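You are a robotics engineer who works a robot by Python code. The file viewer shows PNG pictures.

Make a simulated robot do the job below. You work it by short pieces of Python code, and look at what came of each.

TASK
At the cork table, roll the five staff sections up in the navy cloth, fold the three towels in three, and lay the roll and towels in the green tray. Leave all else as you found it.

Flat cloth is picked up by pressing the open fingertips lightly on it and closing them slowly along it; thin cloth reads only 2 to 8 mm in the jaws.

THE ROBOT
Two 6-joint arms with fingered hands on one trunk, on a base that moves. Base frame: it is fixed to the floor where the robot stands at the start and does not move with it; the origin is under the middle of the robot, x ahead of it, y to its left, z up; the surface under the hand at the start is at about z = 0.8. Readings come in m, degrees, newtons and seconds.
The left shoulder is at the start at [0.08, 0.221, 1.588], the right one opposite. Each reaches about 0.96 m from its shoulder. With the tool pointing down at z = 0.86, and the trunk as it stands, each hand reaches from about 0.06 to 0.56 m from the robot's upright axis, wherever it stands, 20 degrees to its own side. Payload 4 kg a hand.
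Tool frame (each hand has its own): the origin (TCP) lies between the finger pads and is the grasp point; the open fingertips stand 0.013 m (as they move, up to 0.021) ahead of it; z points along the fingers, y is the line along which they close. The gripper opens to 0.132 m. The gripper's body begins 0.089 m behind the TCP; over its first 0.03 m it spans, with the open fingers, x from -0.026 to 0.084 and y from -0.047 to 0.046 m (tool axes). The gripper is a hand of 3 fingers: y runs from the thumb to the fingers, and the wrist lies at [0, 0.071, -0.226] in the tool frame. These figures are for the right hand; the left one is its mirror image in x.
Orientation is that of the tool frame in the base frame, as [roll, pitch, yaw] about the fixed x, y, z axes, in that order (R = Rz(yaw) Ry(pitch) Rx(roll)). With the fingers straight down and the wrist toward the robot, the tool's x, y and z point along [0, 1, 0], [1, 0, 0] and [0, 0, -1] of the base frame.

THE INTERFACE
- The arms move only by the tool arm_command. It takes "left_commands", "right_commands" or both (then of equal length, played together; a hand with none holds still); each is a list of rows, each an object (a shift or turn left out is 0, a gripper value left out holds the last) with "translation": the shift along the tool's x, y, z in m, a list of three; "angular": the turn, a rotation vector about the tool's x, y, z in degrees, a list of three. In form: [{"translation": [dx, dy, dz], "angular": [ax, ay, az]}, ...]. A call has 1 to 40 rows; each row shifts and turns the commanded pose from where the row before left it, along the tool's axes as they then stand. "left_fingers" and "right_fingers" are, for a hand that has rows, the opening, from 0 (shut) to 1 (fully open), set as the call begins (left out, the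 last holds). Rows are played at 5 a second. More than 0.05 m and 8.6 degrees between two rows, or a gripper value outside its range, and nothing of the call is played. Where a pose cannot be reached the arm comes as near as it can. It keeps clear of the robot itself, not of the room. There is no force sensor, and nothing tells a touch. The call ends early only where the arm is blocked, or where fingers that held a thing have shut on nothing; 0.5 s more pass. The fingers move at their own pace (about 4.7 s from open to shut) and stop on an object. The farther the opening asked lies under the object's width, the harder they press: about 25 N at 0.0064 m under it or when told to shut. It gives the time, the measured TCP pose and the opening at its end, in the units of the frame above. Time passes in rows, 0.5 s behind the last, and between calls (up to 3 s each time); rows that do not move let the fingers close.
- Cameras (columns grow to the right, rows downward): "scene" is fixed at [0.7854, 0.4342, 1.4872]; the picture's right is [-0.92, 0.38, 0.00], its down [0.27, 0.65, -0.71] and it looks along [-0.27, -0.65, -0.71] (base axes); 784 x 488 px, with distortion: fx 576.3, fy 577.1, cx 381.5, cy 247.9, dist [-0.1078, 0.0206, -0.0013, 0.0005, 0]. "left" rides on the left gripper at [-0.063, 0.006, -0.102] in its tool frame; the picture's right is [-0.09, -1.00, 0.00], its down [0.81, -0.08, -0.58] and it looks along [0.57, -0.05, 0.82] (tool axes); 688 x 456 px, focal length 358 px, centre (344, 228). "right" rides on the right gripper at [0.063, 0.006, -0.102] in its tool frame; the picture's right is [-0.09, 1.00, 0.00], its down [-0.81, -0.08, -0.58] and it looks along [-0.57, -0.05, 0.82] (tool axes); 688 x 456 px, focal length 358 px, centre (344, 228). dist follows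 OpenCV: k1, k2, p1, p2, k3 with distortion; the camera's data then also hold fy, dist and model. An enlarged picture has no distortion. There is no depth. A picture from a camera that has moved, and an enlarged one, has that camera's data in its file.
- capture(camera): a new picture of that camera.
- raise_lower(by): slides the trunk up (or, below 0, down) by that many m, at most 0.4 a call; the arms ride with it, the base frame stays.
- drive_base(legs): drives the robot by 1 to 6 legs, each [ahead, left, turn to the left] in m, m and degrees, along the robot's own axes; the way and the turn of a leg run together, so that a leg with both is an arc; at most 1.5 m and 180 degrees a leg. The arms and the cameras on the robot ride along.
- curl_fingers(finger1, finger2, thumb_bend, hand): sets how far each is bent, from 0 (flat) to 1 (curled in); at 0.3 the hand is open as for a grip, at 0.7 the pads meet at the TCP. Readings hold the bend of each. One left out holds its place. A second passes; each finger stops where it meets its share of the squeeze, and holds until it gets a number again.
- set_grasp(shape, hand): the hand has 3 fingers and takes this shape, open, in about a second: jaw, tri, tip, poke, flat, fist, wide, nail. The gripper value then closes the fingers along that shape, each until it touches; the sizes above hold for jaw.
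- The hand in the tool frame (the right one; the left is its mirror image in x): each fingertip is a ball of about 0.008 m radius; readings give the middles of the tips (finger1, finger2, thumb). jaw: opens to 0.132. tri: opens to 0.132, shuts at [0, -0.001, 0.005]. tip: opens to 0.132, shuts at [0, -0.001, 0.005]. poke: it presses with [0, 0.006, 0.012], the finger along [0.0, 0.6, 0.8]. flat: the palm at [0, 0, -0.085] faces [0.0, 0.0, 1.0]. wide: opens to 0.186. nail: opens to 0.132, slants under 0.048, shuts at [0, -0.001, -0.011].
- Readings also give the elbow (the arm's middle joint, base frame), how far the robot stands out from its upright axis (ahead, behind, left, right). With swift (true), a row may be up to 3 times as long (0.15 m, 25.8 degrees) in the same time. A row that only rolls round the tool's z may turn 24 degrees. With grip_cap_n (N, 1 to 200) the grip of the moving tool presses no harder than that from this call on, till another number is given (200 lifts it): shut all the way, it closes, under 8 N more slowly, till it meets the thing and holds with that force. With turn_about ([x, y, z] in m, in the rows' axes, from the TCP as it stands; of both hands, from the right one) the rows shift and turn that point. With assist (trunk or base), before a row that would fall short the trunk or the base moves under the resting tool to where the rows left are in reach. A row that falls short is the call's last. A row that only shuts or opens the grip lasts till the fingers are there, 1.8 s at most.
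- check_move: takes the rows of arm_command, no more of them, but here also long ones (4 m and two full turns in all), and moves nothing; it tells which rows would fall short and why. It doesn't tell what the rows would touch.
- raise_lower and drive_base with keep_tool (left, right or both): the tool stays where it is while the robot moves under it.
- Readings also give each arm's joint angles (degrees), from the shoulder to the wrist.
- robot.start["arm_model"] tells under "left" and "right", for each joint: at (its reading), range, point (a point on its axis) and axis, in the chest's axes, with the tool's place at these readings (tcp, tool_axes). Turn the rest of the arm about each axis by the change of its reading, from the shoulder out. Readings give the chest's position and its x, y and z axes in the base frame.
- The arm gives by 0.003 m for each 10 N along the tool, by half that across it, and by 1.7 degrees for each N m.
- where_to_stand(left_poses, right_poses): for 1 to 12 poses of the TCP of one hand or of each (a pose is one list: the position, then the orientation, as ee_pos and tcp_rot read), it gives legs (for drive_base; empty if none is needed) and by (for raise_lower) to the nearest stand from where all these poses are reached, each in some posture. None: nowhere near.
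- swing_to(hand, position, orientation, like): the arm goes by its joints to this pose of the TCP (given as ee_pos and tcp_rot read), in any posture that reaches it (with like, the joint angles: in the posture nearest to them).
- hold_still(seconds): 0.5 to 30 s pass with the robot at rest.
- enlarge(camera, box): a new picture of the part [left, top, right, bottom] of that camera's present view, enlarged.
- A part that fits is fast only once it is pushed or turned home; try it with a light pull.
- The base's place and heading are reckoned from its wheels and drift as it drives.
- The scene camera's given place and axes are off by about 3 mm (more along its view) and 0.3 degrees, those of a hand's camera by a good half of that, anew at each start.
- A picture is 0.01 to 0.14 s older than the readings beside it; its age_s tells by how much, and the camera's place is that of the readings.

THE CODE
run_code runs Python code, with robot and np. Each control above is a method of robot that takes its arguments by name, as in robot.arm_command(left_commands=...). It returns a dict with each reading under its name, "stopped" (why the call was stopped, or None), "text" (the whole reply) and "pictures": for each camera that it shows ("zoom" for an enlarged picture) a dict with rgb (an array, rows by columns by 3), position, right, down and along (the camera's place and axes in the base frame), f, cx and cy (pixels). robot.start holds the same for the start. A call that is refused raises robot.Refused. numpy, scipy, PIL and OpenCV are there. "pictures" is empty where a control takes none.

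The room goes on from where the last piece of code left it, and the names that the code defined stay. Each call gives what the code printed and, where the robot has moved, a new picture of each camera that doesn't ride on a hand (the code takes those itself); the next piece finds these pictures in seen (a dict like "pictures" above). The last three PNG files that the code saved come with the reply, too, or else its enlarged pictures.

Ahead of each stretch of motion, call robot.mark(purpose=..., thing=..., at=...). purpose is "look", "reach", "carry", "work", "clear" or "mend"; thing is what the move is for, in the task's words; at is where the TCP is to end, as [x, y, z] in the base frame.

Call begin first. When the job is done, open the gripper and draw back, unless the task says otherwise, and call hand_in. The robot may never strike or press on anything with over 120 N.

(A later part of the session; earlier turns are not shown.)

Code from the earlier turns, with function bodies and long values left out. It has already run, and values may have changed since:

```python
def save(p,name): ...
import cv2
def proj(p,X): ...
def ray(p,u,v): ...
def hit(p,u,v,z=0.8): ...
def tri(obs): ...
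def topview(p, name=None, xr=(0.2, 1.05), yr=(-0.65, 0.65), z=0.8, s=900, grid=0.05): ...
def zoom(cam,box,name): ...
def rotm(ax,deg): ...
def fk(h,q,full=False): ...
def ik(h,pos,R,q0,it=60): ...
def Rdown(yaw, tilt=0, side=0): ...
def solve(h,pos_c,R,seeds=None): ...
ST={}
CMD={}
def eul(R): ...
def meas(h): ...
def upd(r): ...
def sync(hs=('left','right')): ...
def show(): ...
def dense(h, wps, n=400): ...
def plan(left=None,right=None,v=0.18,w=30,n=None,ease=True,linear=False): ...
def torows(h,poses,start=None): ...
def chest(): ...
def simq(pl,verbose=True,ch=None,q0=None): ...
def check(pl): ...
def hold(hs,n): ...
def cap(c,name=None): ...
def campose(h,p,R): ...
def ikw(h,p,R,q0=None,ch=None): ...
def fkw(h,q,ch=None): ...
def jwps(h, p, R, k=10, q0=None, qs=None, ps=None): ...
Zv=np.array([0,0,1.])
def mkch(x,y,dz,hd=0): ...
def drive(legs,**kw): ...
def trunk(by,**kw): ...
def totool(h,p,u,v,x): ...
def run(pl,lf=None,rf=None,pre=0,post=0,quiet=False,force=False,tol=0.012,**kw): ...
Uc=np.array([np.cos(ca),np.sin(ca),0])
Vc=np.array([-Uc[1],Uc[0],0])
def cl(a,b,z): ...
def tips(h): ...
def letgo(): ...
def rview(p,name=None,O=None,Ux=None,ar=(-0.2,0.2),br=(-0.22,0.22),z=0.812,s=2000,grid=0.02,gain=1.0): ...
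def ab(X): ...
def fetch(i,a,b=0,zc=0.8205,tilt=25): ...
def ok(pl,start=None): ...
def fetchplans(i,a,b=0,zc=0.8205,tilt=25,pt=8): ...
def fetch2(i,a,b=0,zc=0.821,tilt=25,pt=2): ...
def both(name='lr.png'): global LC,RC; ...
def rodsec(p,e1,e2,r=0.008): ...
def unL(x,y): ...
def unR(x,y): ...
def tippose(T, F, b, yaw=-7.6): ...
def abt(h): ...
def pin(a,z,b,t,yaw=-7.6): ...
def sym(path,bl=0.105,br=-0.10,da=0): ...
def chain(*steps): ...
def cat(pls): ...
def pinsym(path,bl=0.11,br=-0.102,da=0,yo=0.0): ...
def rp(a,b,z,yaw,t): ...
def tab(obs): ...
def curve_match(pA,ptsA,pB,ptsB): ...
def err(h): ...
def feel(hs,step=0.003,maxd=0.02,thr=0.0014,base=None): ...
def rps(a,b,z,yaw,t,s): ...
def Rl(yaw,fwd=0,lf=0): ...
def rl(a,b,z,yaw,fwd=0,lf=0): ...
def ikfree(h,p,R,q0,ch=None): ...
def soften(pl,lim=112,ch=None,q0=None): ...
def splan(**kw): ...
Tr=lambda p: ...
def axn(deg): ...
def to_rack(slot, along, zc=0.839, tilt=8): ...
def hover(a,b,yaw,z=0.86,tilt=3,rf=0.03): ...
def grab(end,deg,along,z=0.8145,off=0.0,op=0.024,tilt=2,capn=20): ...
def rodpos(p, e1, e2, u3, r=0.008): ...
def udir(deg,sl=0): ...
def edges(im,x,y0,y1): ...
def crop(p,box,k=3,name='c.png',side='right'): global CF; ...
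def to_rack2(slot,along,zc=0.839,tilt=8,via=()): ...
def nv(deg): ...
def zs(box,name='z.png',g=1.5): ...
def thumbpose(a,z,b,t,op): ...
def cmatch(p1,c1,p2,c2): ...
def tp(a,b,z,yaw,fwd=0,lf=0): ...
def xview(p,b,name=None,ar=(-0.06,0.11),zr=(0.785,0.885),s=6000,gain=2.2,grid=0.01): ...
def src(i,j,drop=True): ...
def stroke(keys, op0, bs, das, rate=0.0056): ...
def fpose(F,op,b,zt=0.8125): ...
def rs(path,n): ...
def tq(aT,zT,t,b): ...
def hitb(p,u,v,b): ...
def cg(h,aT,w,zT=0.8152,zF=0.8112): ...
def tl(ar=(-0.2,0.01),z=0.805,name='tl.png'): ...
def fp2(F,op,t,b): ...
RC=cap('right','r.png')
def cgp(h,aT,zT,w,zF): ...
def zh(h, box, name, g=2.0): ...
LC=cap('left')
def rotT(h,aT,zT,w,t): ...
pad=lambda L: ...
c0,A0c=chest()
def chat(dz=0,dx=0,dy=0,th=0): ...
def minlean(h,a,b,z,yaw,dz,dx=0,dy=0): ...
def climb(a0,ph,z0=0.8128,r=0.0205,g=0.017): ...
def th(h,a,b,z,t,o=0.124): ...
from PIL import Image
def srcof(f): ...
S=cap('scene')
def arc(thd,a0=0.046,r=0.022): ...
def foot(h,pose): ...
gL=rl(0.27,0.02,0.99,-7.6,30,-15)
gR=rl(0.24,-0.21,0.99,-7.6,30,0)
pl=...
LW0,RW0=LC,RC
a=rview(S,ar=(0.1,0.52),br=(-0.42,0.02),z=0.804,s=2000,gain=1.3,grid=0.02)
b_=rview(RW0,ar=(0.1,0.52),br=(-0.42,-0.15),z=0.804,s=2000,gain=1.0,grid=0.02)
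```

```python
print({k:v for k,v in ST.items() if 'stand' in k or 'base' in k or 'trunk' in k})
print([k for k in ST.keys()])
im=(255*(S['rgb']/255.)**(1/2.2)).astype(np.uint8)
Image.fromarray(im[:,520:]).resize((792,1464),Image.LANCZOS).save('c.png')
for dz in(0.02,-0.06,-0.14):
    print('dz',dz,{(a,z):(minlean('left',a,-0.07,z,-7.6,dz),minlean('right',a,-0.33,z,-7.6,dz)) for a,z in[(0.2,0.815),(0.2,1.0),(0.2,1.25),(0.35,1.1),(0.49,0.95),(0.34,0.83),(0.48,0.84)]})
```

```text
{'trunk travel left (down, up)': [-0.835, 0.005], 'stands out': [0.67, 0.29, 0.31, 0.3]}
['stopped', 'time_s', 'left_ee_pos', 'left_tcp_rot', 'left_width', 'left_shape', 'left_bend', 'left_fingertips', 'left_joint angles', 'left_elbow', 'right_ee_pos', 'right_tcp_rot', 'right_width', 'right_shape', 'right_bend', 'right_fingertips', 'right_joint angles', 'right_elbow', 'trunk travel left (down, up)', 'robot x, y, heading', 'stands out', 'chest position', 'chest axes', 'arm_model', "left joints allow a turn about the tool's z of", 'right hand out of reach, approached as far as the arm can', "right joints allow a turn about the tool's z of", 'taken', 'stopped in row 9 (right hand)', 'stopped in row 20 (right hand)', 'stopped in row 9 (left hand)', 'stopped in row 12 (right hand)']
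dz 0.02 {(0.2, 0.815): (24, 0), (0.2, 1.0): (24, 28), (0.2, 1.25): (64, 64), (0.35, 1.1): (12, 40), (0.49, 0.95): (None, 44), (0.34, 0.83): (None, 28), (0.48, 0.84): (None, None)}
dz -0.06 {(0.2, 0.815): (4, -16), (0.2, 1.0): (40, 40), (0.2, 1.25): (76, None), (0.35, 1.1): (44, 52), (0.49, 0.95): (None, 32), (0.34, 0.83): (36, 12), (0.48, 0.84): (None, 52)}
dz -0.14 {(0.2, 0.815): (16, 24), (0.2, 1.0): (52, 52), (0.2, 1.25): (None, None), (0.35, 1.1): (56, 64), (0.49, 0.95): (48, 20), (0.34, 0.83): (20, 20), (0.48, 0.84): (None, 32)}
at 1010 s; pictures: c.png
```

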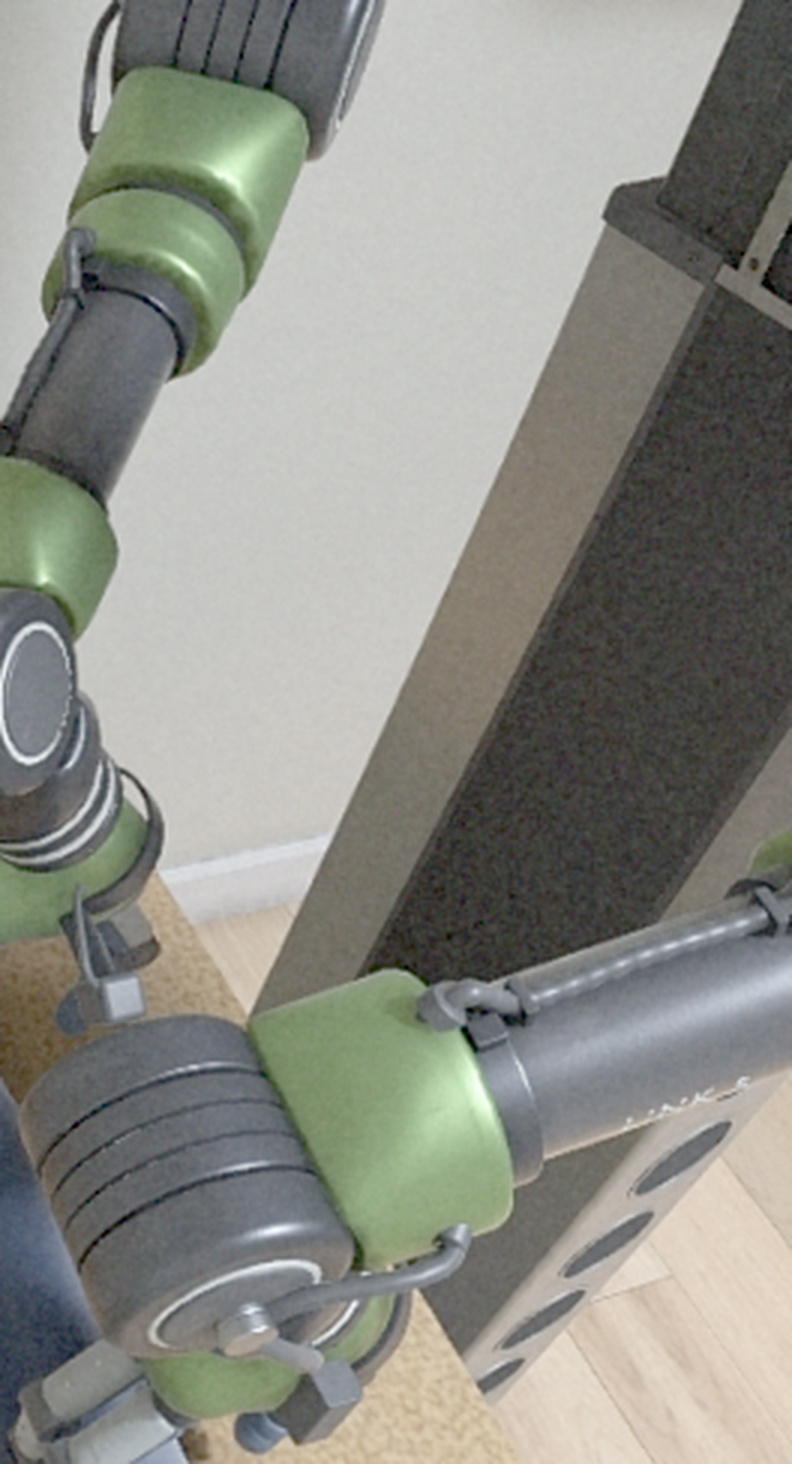

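```python
def bear(u,v):
    d=ray(S,u/3+520,v/3);return d[:2]/np.linalg.norm(d[:2])
o=S['position'][:2]
for nm,pts in dict(rightedge=[(605,222),(255,1010)],blackR=[(712,290),(365,965)],blackL=[(790,732),(660,915)],perfL=[(785,1085),(500,1400)],perfR=[(650,1150),(470,1355)]).items():
    for p in pts:
        d=bear(*p);print(nm,[ (x,round(o[1]+d[1]/d[0]*(x-o[0])-0.1057,3)) for x in(0.05,0.1,0.15,0.2)])
print(robot.start['stands out'], [ (k,robot.start[k]) for k in robot.start if 'stand' in k])
```

```text
rightedge [(0.05, np.float64(-0.165)), (0.1, np.float64(-0.131)), (0.15, np.float64(-0.098)), (0.2, np.float64(-0.064))]
rightedge [(0.05, np.float64(-0.167)), (0.1, np.float64(-0.133)), (0.15, np.float64(-0.099)), (0.2, np.float64(-0.066))]
blackR [(0.05, np.float64(-0.099)), (0.1, np.float64(-0.07)), (0.15, np.float64(-0.041)), (0.2, np.float64(-0.012))]
blackR [(0.05, np.float64(-0.105)), (0.1, np.float64(-0.076)), (0.15, np.float64(-0.046)), (0.2, np.float64(-0.017))]
blackL [(0.05, np.float64(0.038)), (0.1, np.float64(0.058)), (0.15, np.float64(0.077)), (0.2, np.float64(0.097))]
blackL [(0.05, np.float64(0.035)), (0.1, np.float64(0.055)), (0.15, np.float64(0.075)), (0.2, np.float64(0.095))]
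perfL [(0.05, np.float64(0.135)), (0.1, np.float64(0.148)), (0.15, np.float64(0.161)), (0.2, np.float64(0.174))]
perfL [(0.05, np.float64(0.132)), (0.1, np.float64(0.145)), (0.15, np.float64(0.158)), (0.2, np.float64(0.172))]
perfR [(0.05, np.float64(0.104)), (0.1, np.float64(0.119)), (0.15, np.float64(0.134)), (0.2, np.float64(0.15))]
perfR [(0.05, np.float64(0.099)), (0.1, np.float64(0.114)), (0.15, np.float64(0.13)), (0.2, np.float64(0.146))]
[0.74, 0.29, 0.31, 0.54] [('stands out', [0.74, 0.29, 0.31, 0.54])]
at 1010 s; pictures: none, as the robot has not moved
```

```python
def stand(a,b,dz,hd=-7.6):
    X=cl(a,b,0);return (np.array([X[0],X[1],1.558+dz]),rotm([0,0,1],hd)@A0c)
def leans(h,a,b,z,ch,yaw=-7.6,lf=0):
    okl=[]
    for f in range(-20,92,4):
        p,R=rl(a,b,z,yaw,f,lf)
        q,e=ikw(h,p,R,None,ch)
        if e<0.002 and abs(q[5])<113.5 and q[3]>8 and q[3]<143: okl.append(f)
    return (okl[0],okl[-1]) if okl else None
print(A0c.round(3),chest()[1].round(3))
for dz in(0.025,-0.04,-0.1):
    ch=stand(-0.225,-0.14,dz)
    print('dz',dz,{(a,z):(leans('left',a,-0.07,z,ch),leans('right',a,-0.33,z,ch)) for a,z in[(0.08,0.815),(0.2,0.815),(0.2,1.0),(0.2,1.25),(0.35,1.1),(0.49,0.95),(0.34,0.83),(0.48,0.84)]})
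```

```text
[[ 1.    -0.004  0.003]
 [ 0.004  1.     0.   ]
 [-0.003 -0.     1.   ]] [[ 1.    -0.004  0.002]
 [ 0.004  1.    -0.   ]
 [-0.002  0.     1.   ]]
dz 0.025 {(0.08, 0.815): ((-20, 88), (-8, 88)), (0.2, 0.815): ((-4, 88), (-8, 88)), (0.2, 1.0): ((28, 88), (28, 88)), (0.2, 1.25): ((80, 88), None), (0.35, 1.1): ((40, 88), (44, 88)), (0.49, 0.95): ((36, 88), (28, 88)), (0.34, 0.83): ((20, 80), (16, 84)), (0.48, 0.84): (None, None)}
dz -0.04 {(0.08, 0.815): ((4, 88), (8, 88)), (0.2, 0.815): ((-16, 88), (8, 88)), (0.2, 1.0): ((40, 88), (36, 88)), (0.2, 1.25): (None, None), (0.35, 1.1): ((52, 88), (52, 88)), (0.49, 0.95): ((24, 88), (20, 88)), (0.34, 0.83): ((8, 88), (4, 88)), (0.48, 0.84): ((44, 76), (36, 84))}
dz -0.1 {(0.08, 0.815): ((16, 88), (16, 88)), (0.2, 0.815): ((16, 88), (20, 88)), (0.2, 1.0): ((48, 88), (44, 88)), (0.2, 1.25): (None, None), (0.35, 1.1): ((60, 88), (60, 88)), (0.49, 0.95): ((16, 88), (12, 88)), (0.34, 0.83): ((0, 88), (-8, 88)), (0.48, 0.84): ((28, 88), (24, 88))}
at 1010 s; pictures: none, as the robot has not moved
```

```python
def goto(a,b,hd,**kw):
    x,y,t=ST['robot x, y, heading'];X=cl(a,b,0);d=np.array([X[0]-x,X[1]-y]);dt=hd-t
    m=np.radians(t+dt/2);k=1 if abs(dt)<1e-3 else np.radians(dt/2)/np.sin(np.radians(dt/2))
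    leg=[k*(d[0]*np.cos(m)+d[1]*np.sin(m)),k*(-d[0]*np.sin(m)+d[1]*np.cos(m)),dt];print('leg',np.round(leg,3))
    t0=ST['time_s'];r=drive([[float(v) for v in leg]],**kw);print('took',round(ST['time_s']-t0,1),ab(np.r_[ST['robot x, y, heading'][:2],0]).round(3));return r
robot.mark(purpose='reach',thing='orange towel',at=cl(0.3,-0.33,0.99).round(3).tolist())
goto(-0.25,-0.14,-7.6)
both('a.png');print(ab(meas('left')[0]),ab(meas('right')[0]))
```

```text
leg [ 0.055 -0.049 -7.8  ]
t 1011.7 stopped None base [0.2303, 0.0564, -7.7] chest z 1.5804
  left [0.817 0.011 0.991] [149.3, 13.3, 66.7] w 0.1207 q [-14.6, 16.0, 0.0, 77.9, 13.3, -103.3, -0.2] err [0. 0. 0.]
  right [ 0.727 -0.204  0.991] [150.0, -0.3, 74.2] w 0.1191 q [-5.0, 2.2, 0.0, 96.7, 2.7, -108.5, 13.7] err [0. 0. 0.]
took 1.8 [-0.253 -0.137  0.   ]
[ 0.334 -0.104  0.991] [ 0.274 -0.33   0.991]
at 1012 s; pictures: scene, a.png
```

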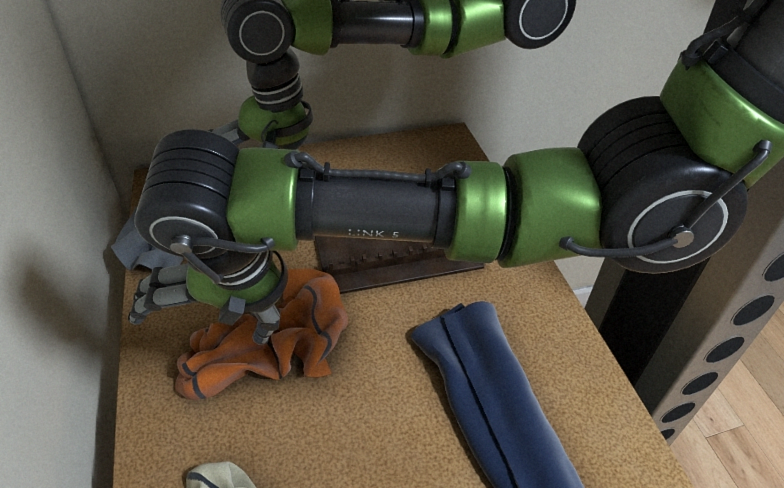

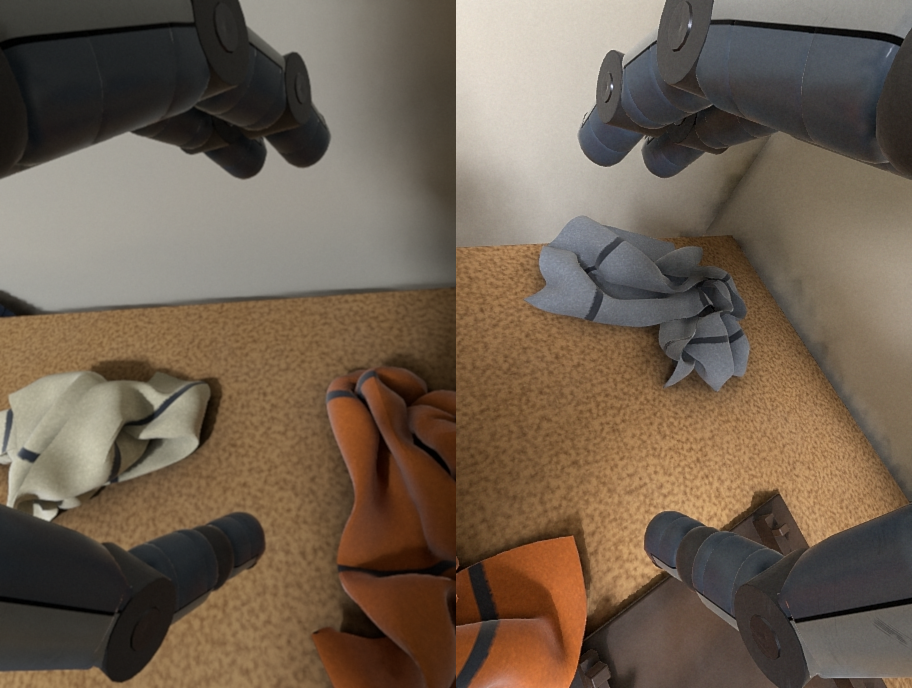

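```python
RW1,LW1=RC,LC
print('R corner',tab([(RW0,*unR(695,438)),(RC,*unR(573,536))]),tab([(RW0,*unR(695,438)),(RC,*unR(573,536)),(S,286,270)]),ab(hit(RC,*unR(573,536),0.803)))
print('rack corner',ab(hit(RW0,*unR(838,453),0.812)),ab(hit(RC,*unR(778,491),0.812)))
print('table corner',ab(hit(RW0,*unR(800,246),0.8)),ab(hit(RC,*unR(735,236),0.8)))
print('grey c1',tab([(RW0,*unR(651,273)),(RC,*unR(527,300))]),'c2',tab([(RW0,*unR(752,356)),(RC,*unR(666,386))]))
print('L tip',ab(hit(LC,*unL(312,635),0.803)),tab([(LC,*unL(312,635)),(S,304.5,374)]))
rview(RC,'r.png',ar=(0.12,0.30),br=(-0.42,-0.24),z=0.803,s=4000,grid=0.01);
```

```text
R corner (array([ 0.23 , -0.321,  0.824]), np.float64(0.0005)) (array([ 0.231, -0.322,  0.824]), np.float64(0.0026)) [ 0.23  -0.326  0.803]
rack corner [ 0.17  -0.497  0.812] [ 0.174 -0.501  0.812]
table corner [ 0.489 -0.685  0.8  ] [ 0.488 -0.688  0.8  ]
grey c1 (array([ 0.423, -0.36 ,  0.803]), np.float64(0.0003)) c2 (array([ 0.304, -0.451,  0.803]), np.float64(0.002))
L tip [ 0.226 -0.114  0.803] (array([ 0.236, -0.116,  0.841]), np.float64(0.0025))
at 1012 s; pictures: r.png
```

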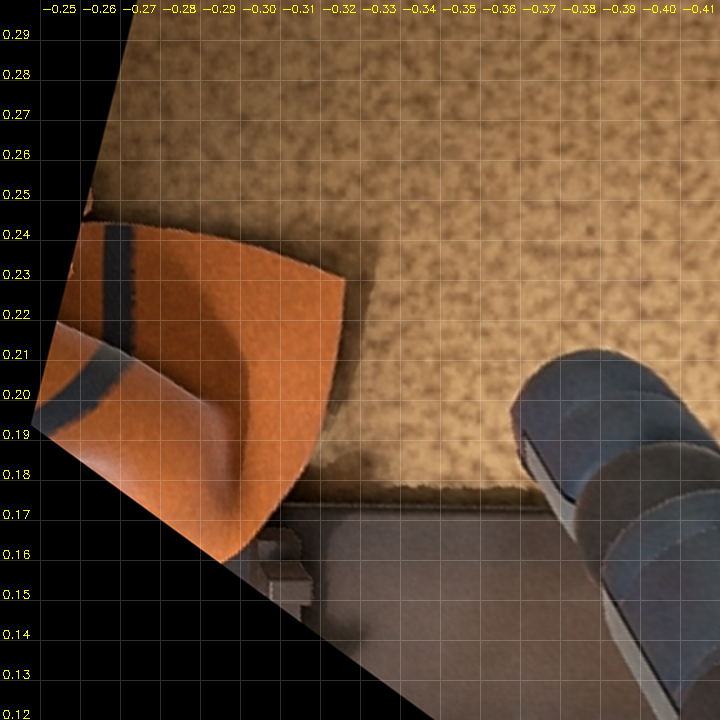

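```python
def pz(a,b,z,yaw,fwd=0,lf=0): return tp(a,b,z,yaw,fwd,lf)
YR=-7.6+76
gR=pz(0.217,-0.314,0.865,YR,4);gL=rl(0.2,-0.05,0.94,-7.6,18,-20)
robot.mark(purpose='reach',thing='orange towel',at=pz(0.217,-0.314,0.812,YR,4)[0].round(3).tolist())
pl=splan(left=[gL],right=[gR],n=17);print(ok(pl));simq(pl)
run(pl,0.05,0.032)
both('a.png');print(abt('right'))
```

```text
OK
left n 17 maxerr 0.0001@14 qmin [ -15.    0.    0.   77.   13. -109.   -0.] qmax [  -9.   16.    0.   89.   20. -103.    2.] maxstep 1.0 end elbow/wrist [[0.38, 0.26, 1.21], [0.7, 0.16, 1.16]]
right n 17 maxerr 0.0001@0 qmin [ -16.    3.    0.   69.  -35. -109.  -56.] qmax [ -5.   7.   0.  95.   2. -94.  12.] maxstep 5.0 end elbow/wrist [[0.36, -0.16, 1.21], [0.68, -0.11, 1.1]]
t 1015.5 stopped None base [0.2302, 0.0567, -7.7] chest z 1.5804
  left [0.693 0.083 0.94 ] [160.8, 19.0, 75.8] w 0.0494 q [-8.4, -0.2, 0.0, 89.7, 19.5, -109.7, 1.7] err [ 1.4  0.4 -0.1]
  right [ 0.674 -0.181  0.869] [178.9, 3.7, 158.4] w 0.0323 q [-16.1, 7.0, 0.0, 69.5, -34.8, -94.7, -55.9] err [ 1.5  0.2 -0.7]
[[0.2125, -0.2876, 0.8638], [0.2352, -0.2936, 0.8652], [0.2125, -0.3383, 0.865]]
at 1015 s; pictures: scene, a.png
```

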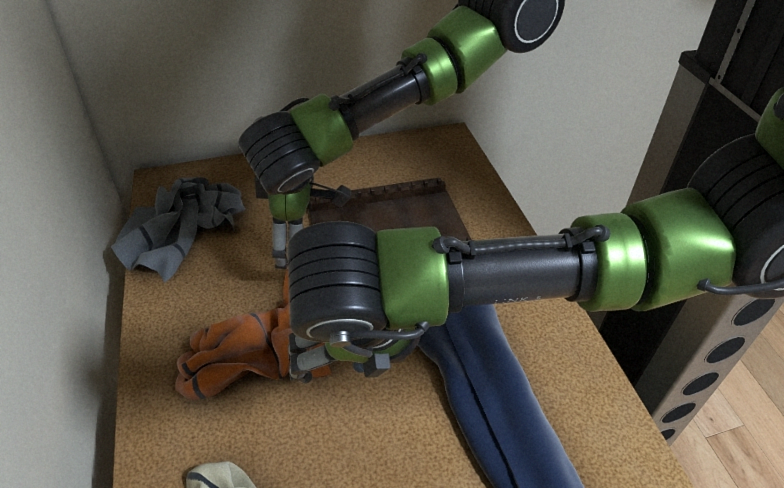

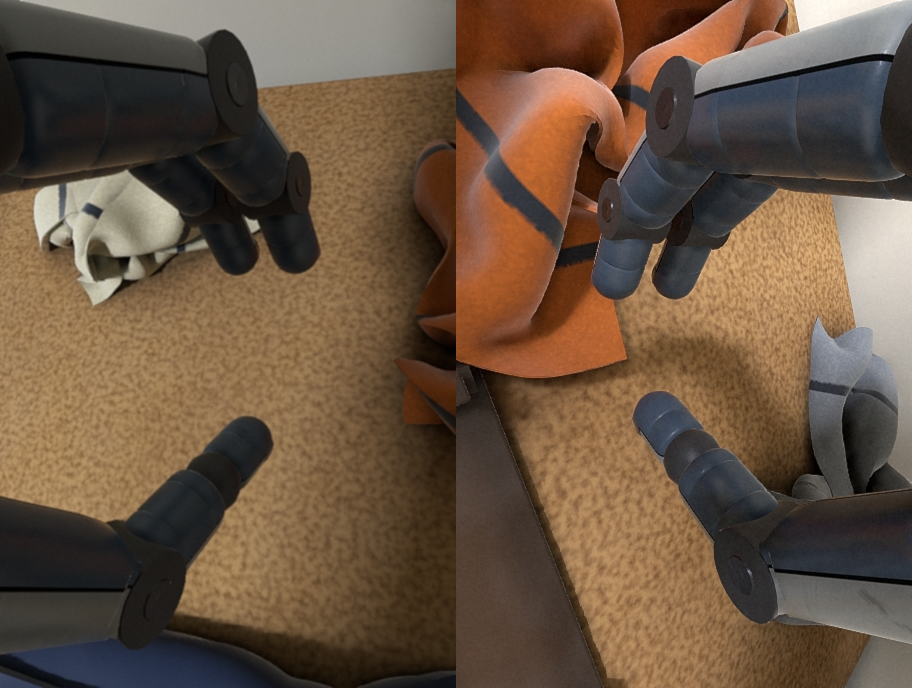

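```python
print('R corner',tab([(RW1,*unR(573,536)),(RC,*unR(627,358))]))
print('L corner',tab([(LC,*unL(404,423)),(S,331,375)]),ab(hit(LC,*unL(404,423),0.803)),'fold tip',tab([(LC,*unL(396,361)),(LW1,*unL(312,635))]))
def tipsat(pose,o):
    p,R=pose;return [p+R@np.array(t) for t in([0.012,o/2+0.008,0.005],[-0.012,o/2+0.008,0.005],[0,-o/2-0.008,0.004])]
def over(h,pts,name='o.png',c=None,sc=1.5):
    c=c or (LC if h=='left' else RC);im=np.ascontiguousarray(c['rgb'].copy())
    for X in pts:
        u,v=proj(c,X);r=int(358*0.008/max(0.02,(X-c['position'])@c['along']))
        cv2.circle(im,(int(u),int(v)),r,(0,255,0),1)
    im=np.rot90(im,-1 if h=='left' else 1);I=Image.fromarray(im);I.resize((int(I.width*sc),int(I.height*sc)),Image.LANCZOS).save(name)
g=pz(0.215,-0.314,0.812,YR,4)
over('right',tipsat(g,0.032))
```

```text
R corner (array([ 0.23 , -0.324,  0.819]), np.float64(0.001))
L corner (array([ 0.199, -0.13 ,  0.8  ]), np.float64(0.0033)) [ 0.196 -0.128  0.803] fold tip (array([ 0.23 , -0.116,  0.826]), np.float64(0.0011))
at 1015 s; pictures: o.png
```

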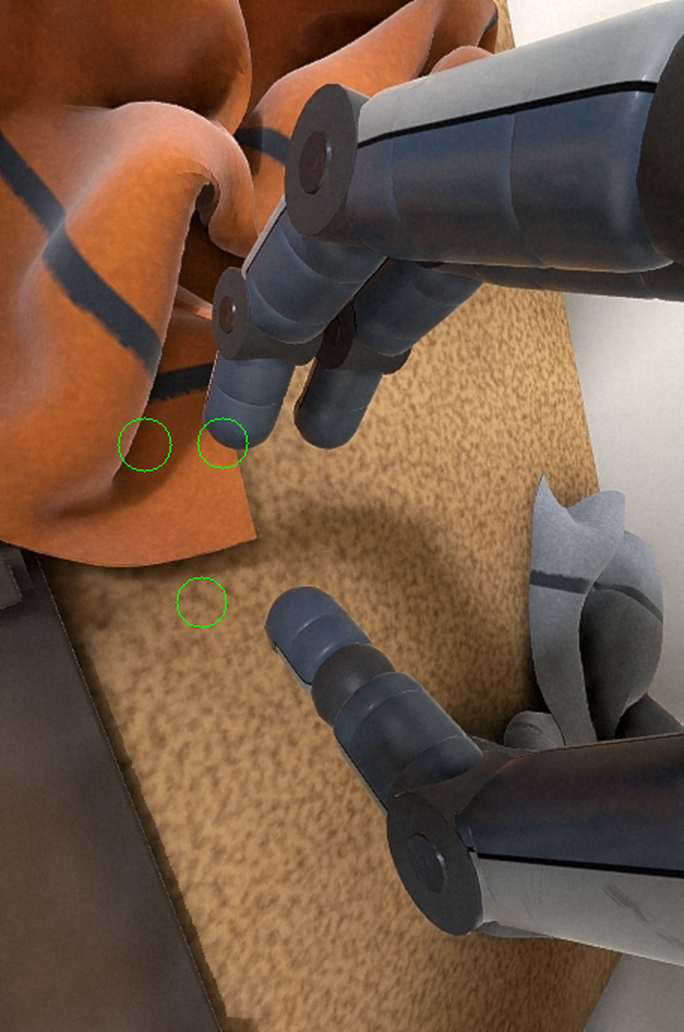

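```python
g=pz(0.214,-0.313,0.8103,YR,2)
pl=splan(right=[g],n=5);run(pl,quiet=True)
print(abt('right'),err('right').round(4))
run(hold(['right'],7),None,0,quiet=True,grip_cap_n=22)
up=(g[0]+Zv*0.05-Vc*0.012,g[1])
run(splan(right=[up],n=4))
both('a.png')
```

```text
[[0.2087, -0.2866, 0.8096], [0.2316, -0.2925, 0.8103], [0.209, -0.3373, 0.811]] [ 0.001  0.    -0.   ]
t 1021.6 stopped None base [0.2302, 0.0567, -7.7] chest z 1.5804
  left [0.692 0.083 0.94 ] [160.9, 19.0, 75.8] w 0.0494 q [-8.5, -0.1, 0.0, 89.6, 19.5, -109.7, 1.7] err [ 1.3 -0.1  0. ]
  right [ 0.669 -0.191  0.865] [179.4, 1.9, 158.6] w 0.0 q [-14.5, 7.5, 0.0, 68.1, -35.0, -94.4, -57.8] err [ 0.6  0.1 -0.7]
at 1022 s; pictures: scene, a.png
```

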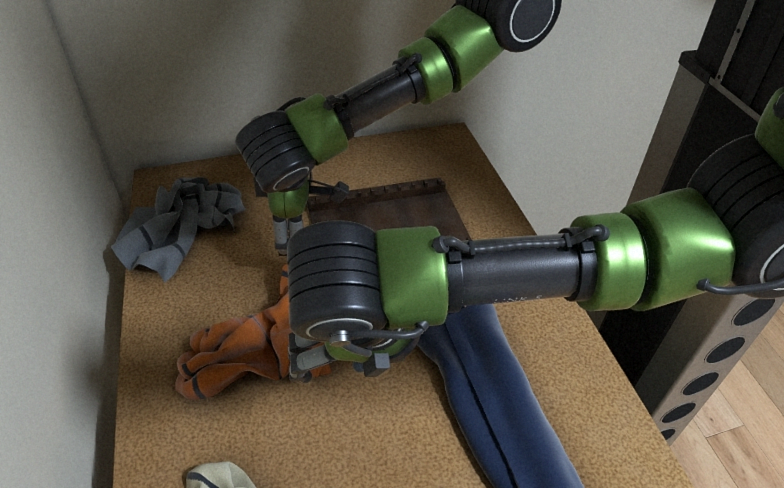

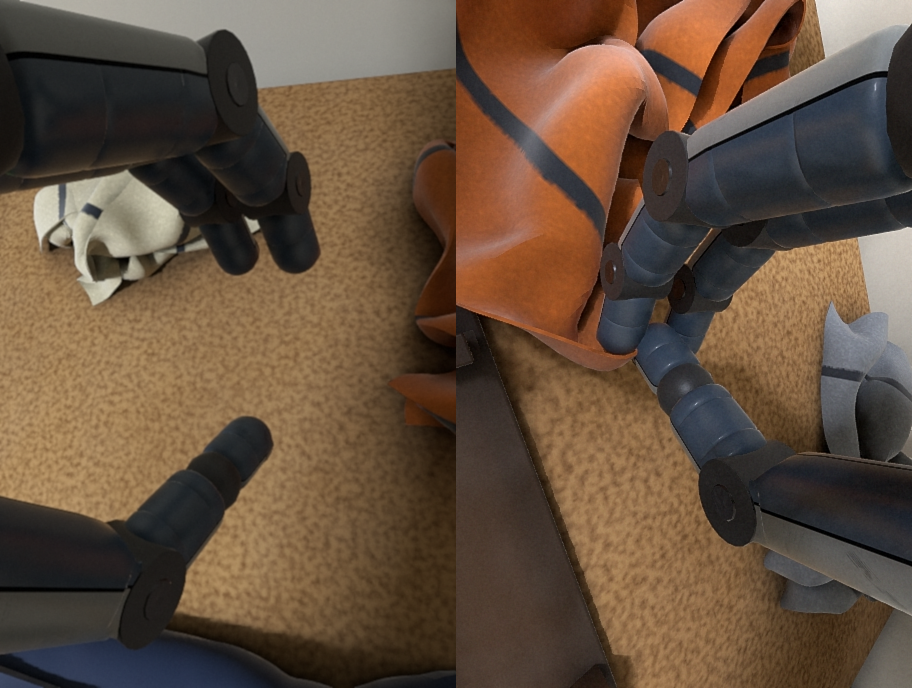

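```python
zh('right',[540,230,760,450],'z.png',1.5);print(ST['right_fingertips'],ST['right_width'])
```

```text
[[0.0123, 0.0056, 0.0044], [-0.0125, 0.0015, 0.0051], [0.0005, -0.0015, 0.0035]] 0.0
at 1022 s; pictures: z.png
```

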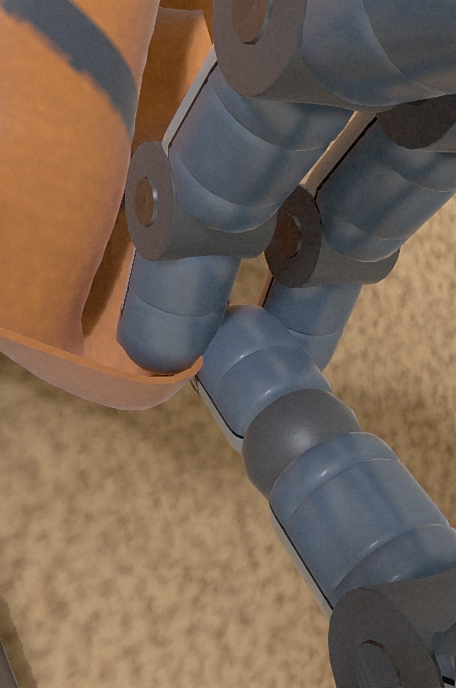

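```python
gR=pz(0.205,-0.35,0.945,-7.6,22);gL=rl(0.185,-0.105,0.915,-7.6,16,-16)
robot.mark(purpose='work',thing='orange towel',at=gR[0].round(3).tolist())
pl=splan(left=[gL],right=[gR],v=0.12,w=35);print(ok(pl))
run(pl,0.034,None)
both('a.png')
```

```text
OK
t 1025.6 stopped None base [0.2302, 0.0567, -7.7] chest z 1.5804
  left [0.67  0.031 0.915] [163.2, 15.2, 77.8] w 0.0338 q [-19.0, 1.6, 0.0, 84.2, 20.0, -104.8, 13.1] err [1.3 0.2 0. ]
  right [ 0.656 -0.215  0.949] [158.3, 0.1, 82.5] w 0.0 q [-1.4, -3.5, 0.0, 96.8, 0.3, -111.5, 1.4] err [ 1.  -0.5 -0.6]
at 1026 s; pictures: scene, a.png
```

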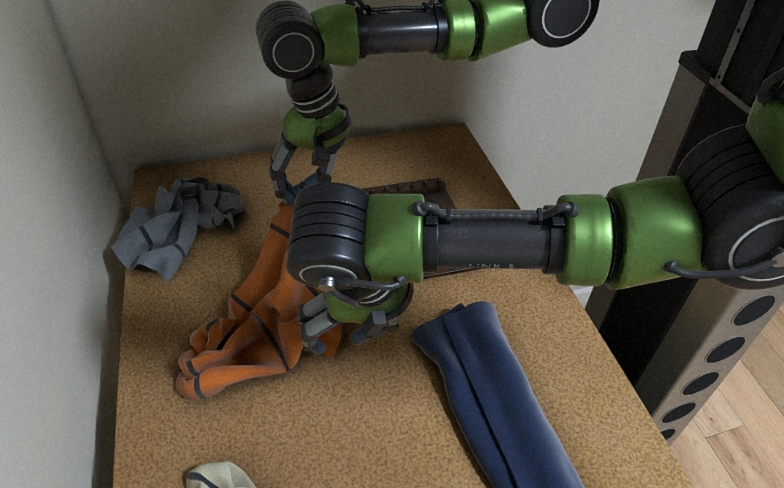

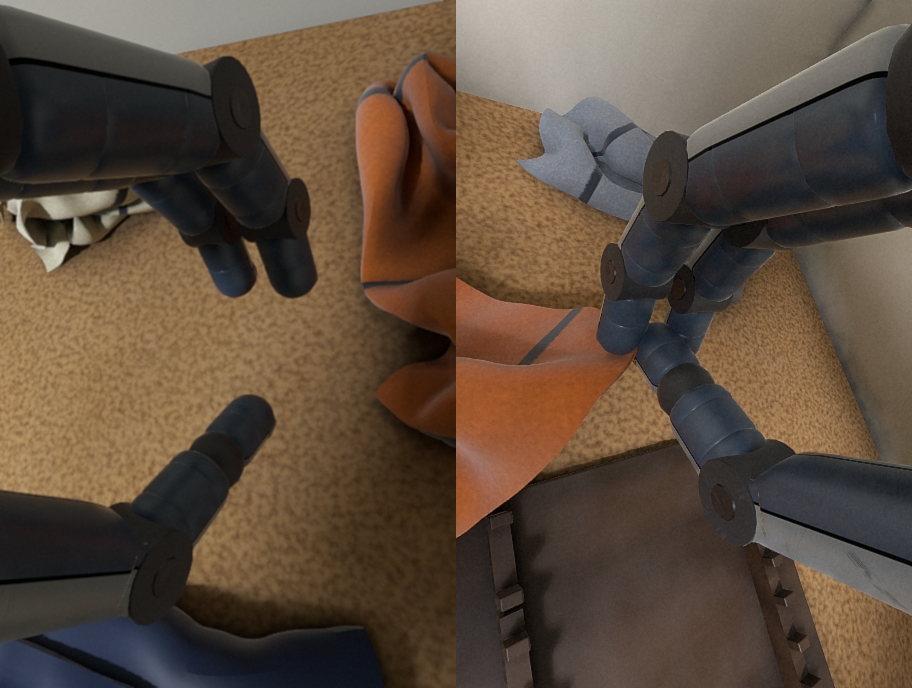

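```python
zs([200,190,420,400],'z.png',1.8);
```

```text
at 1027 s; pictures: z.png
```

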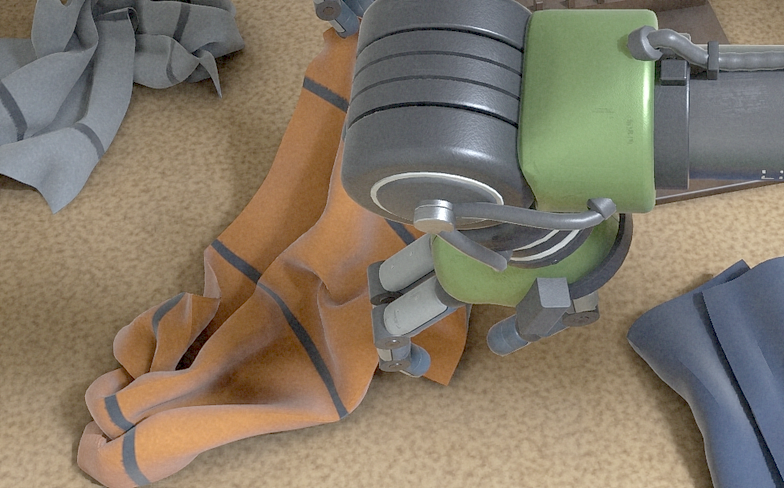

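```python
Z=zs([270,300,380,400],'z.png',1.8)
Z0=zoom('scene',[200,190,420,400],'z0.png')
for p in[(447,385),(462,350),(470,308),(424,377)]:print(p,ab(hit(Z0,*p,0.803)))
print('bulge',[ab(hit(LC,*unL(*p),0.83)).round(3) for p in[(378,396),(410,425),(455,447),(400,366)]])
print('stripe',tab([(LC,*unL(363,286)),(Z0,346,415)]))
zh('left',[330,240,456,500],'zl.png',1.8);
```

```text
(447, 385) [ 0.194 -0.157  0.803]
(462, 350) [ 0.18  -0.181  0.803]
(470, 308) [ 0.168 -0.212  0.803]
(424, 377) [ 0.206 -0.167  0.803]
bulge [array([ 0.185, -0.152,  0.83 ]), array([ 0.173, -0.168,  0.83 ]), array([ 0.166, -0.187,  0.83 ]), array([ 0.202, -0.162,  0.83 ])]
stripe (array([ 0.255, -0.142,  0.814]), np.float64(0.0028))
at 1027 s; pictures: z.png, z0.png, zl.png
```

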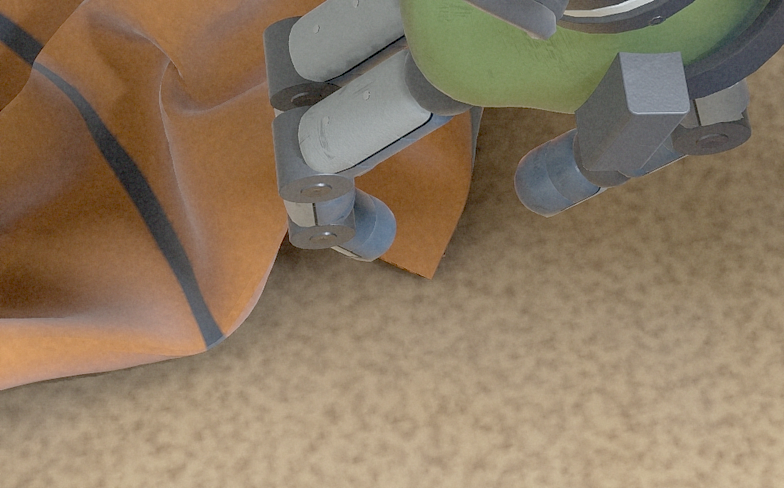

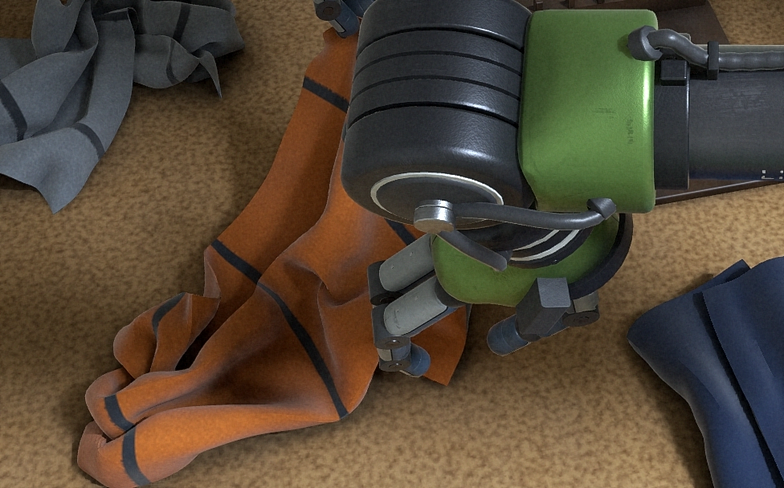

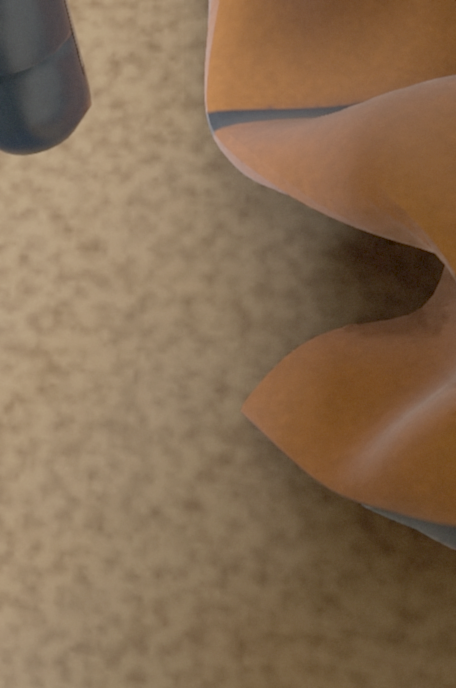

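```python
ZL=zh('left',[330,240,456,500],'zl.png',1.8)
def uz(h,z,x,y):
    H,W_=z['rgb'].shape[:2]
    return (y,H-1-x) if h=='left' else (W_-1-y,x)
print(tab([(ZL,*uz('left',ZL,242,408)),(Z,432,278)]))
print(cmatch(Z,[(432,278),(450,240),(468,200),(383,260)],ZL,[uz('left',ZL,*p) for p in[(455,270),(430,307),(330,335),(285,360),(242,408),(290,455),(340,495),(455,545)]]))
# scene vs robot check: left thumb tip
print('thumb px',proj(Z,tips('left')[2]),'seen ~(548,183)')
```

```text
(array([ 0.192, -0.153,  0.807]), np.float64(0.0027))
[([0.194, -0.155, 0.805], 0.0), ([0.188, -0.152, 0.827], 0.0), ([0.182, -0.152, 0.844], 0.0), ([0.206, -0.167, 0.802], 0.0)]
thumb px [566.356 189.432] seen ~(548,183)
at 1027 s; pictures: zl.png
```

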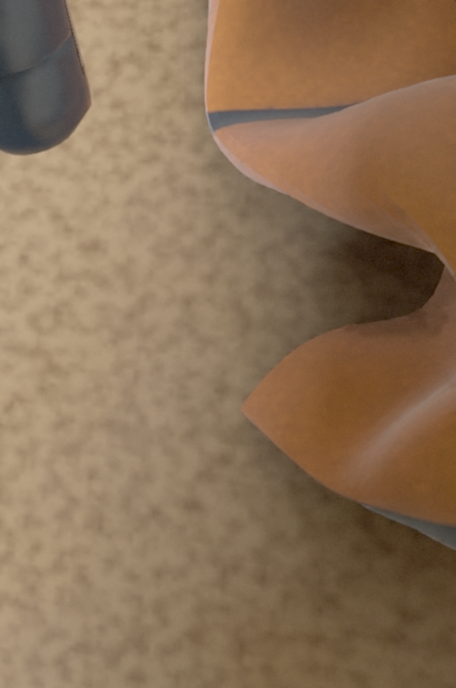

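```python
im=rview(LC,ar=(0.13,0.27),br=(-0.23,-0.11),z=0.805,s=5000,gain=1.6,grid=0.01)
def mark_on(im,pts,ar,br,s):
    im=np.ascontiguousarray(im)
    for X in pts:
        a,b,_=ab(X);cv2.circle(im,(int((br[1]-b)*s),int((ar[1]-a)*s)),int(0.008*s),(0,255,0),1)
    return im
g=pz(0.182,-0.172,0.8103,-7.6-25,2)
Image.fromarray(mark_on(im,tipsat(g,0.034),(0.13,0.27),(-0.23,-0.11),5000)).save('r.png')
print(ok(splan(left=[g])))
```

```text
left hand would fall short: row 6, 7 (row 6: the arm is stretched; short by 0.004 m and 1.0 degrees; the last pose is in reach with the trunk moved by -0.05 m; with assist the robot looks for a place from which the rows are in reach)
at 1027 s; pictures: scene, r.png
```

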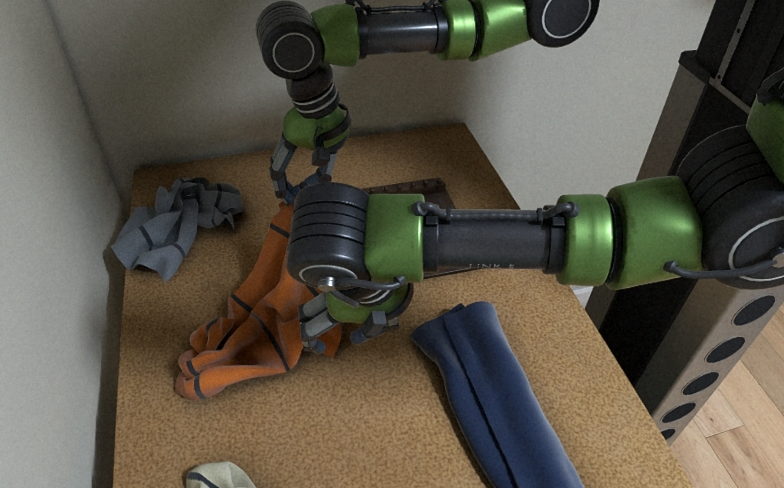

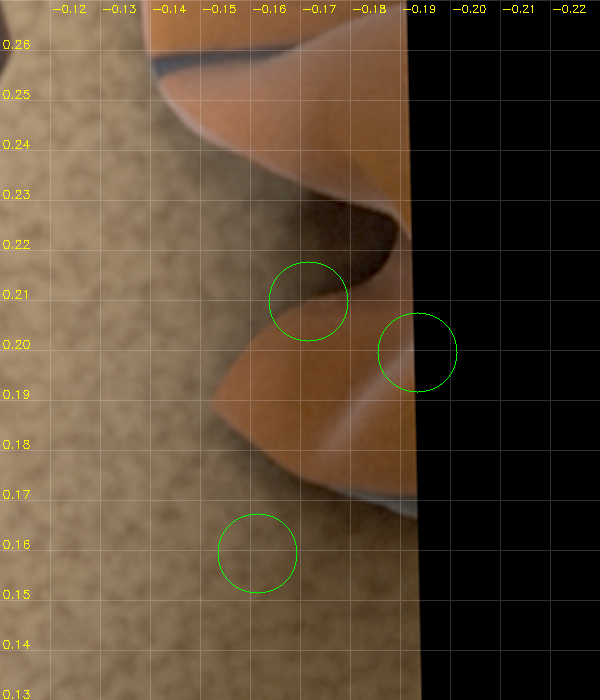

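```python
g=pz(0.191,-0.170,0.8125,-7.6,3,-14)
pre=(g[0]+Zv*0.045+Vc*0.012,Rl(-7.6,6,-14))
robot.mark(purpose='reach',thing='orange towel',at=g[0].round(3).tolist())
print(ok(splan(left=[pre,g])))
L0=LC
run(splan(left=[pre],v=0.12),0.042,None)
both('a.png');over('left',tipsat(g,0.042))
```

```text
OK
t 1028.1 stopped None base [0.2302, 0.0567, -7.7] chest z 1.5804
  left [ 0.668 -0.022  0.862] [174.0, 13.7, 80.8] w 0.0414 q [-24.3, 15.7, 0.0, 56.4, 23.8, -99.8, 16.7] err [ 0.7 -0.2 -0.1]
  right [ 0.655 -0.215  0.949] [158.3, 0.1, 82.5] w 0.0 q [-1.4, -3.6, 0.0, 96.9, 0.3, -111.5, 1.4] err [ 0.4 -0.6 -0.8]
at 1028 s; pictures: scene, a.png, o.png
```

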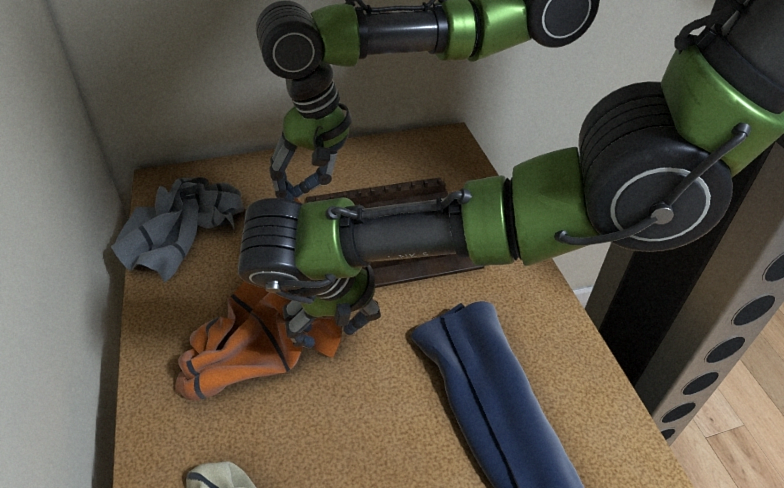

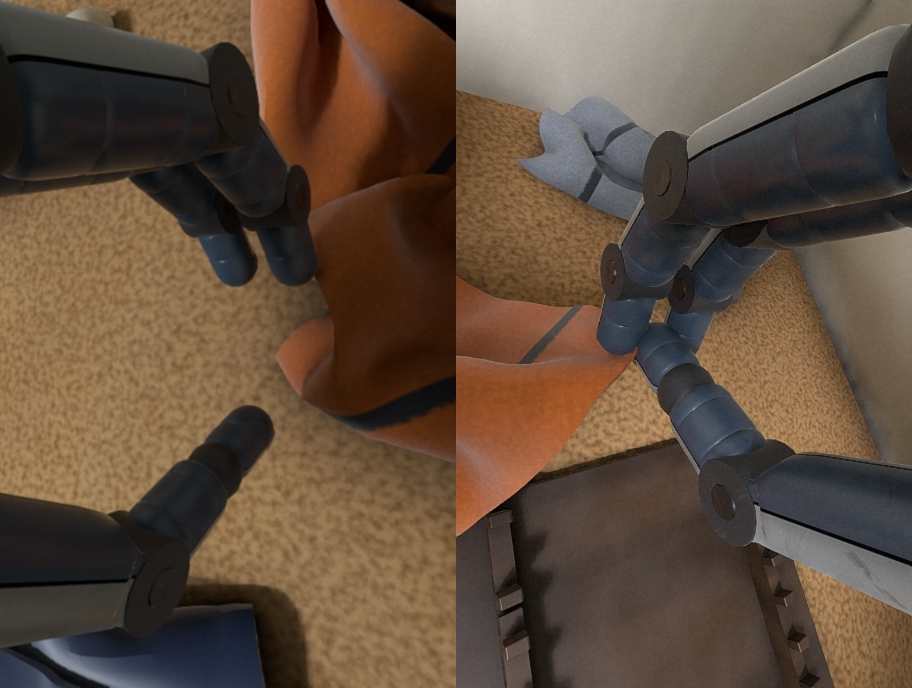

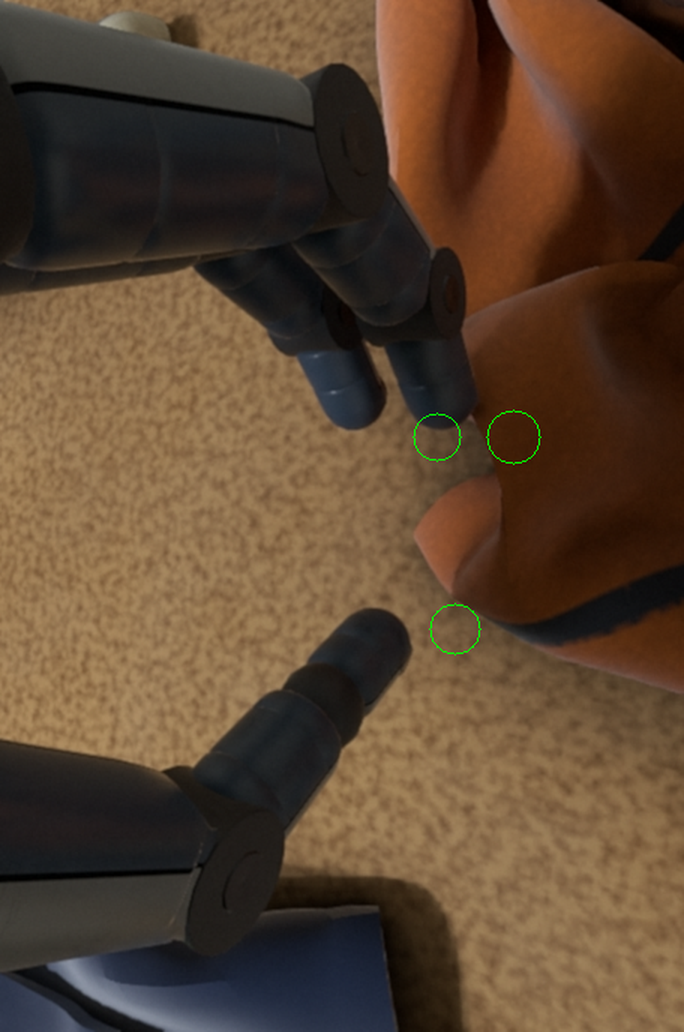

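```python
gR=pz(0.23,-0.24,1.15,-7.6,58);gL=rl(0.15,-0.04,0.93,-7.6,35,-35)
robot.mark(purpose='work',thing='orange towel',at=gR[0].round(3).tolist())
pl=splan(left=[(CMD['left'][0]+Vc*0.07+Zv*0.03,Rl(-7.6,16,-24)),gL],right=[pz(0.215,-0.33,1.05,-7.6,40),gR],v=0.14);print(ok(pl))
run(pl,0.06,None,post=2)
both('a.png');zs([200,100,480,400],'z.png',1.6);
```

```text
OK
t 1031.2 stopped None base [0.2302, 0.0567, -7.7] chest z 1.5804
  left [0.644 0.099 0.93 ] [139.5, 28.0, 60.7] w 0.0597 q [1.2, -14.6, 0.0, 96.6, 25.9, -92.8, -24.0] err [ 1.5 -0.1  0.3]
  right [ 0.694 -0.109  1.152] [122.2, 0.1, 82.6] w 0.0 q [-25.5, -12.9, 0.0, 130.7, -7.7, -101.6, 22.7] err [ 2.1 -0.4 -0.6]
at 1032 s; pictures: scene, a.png, z.png
```

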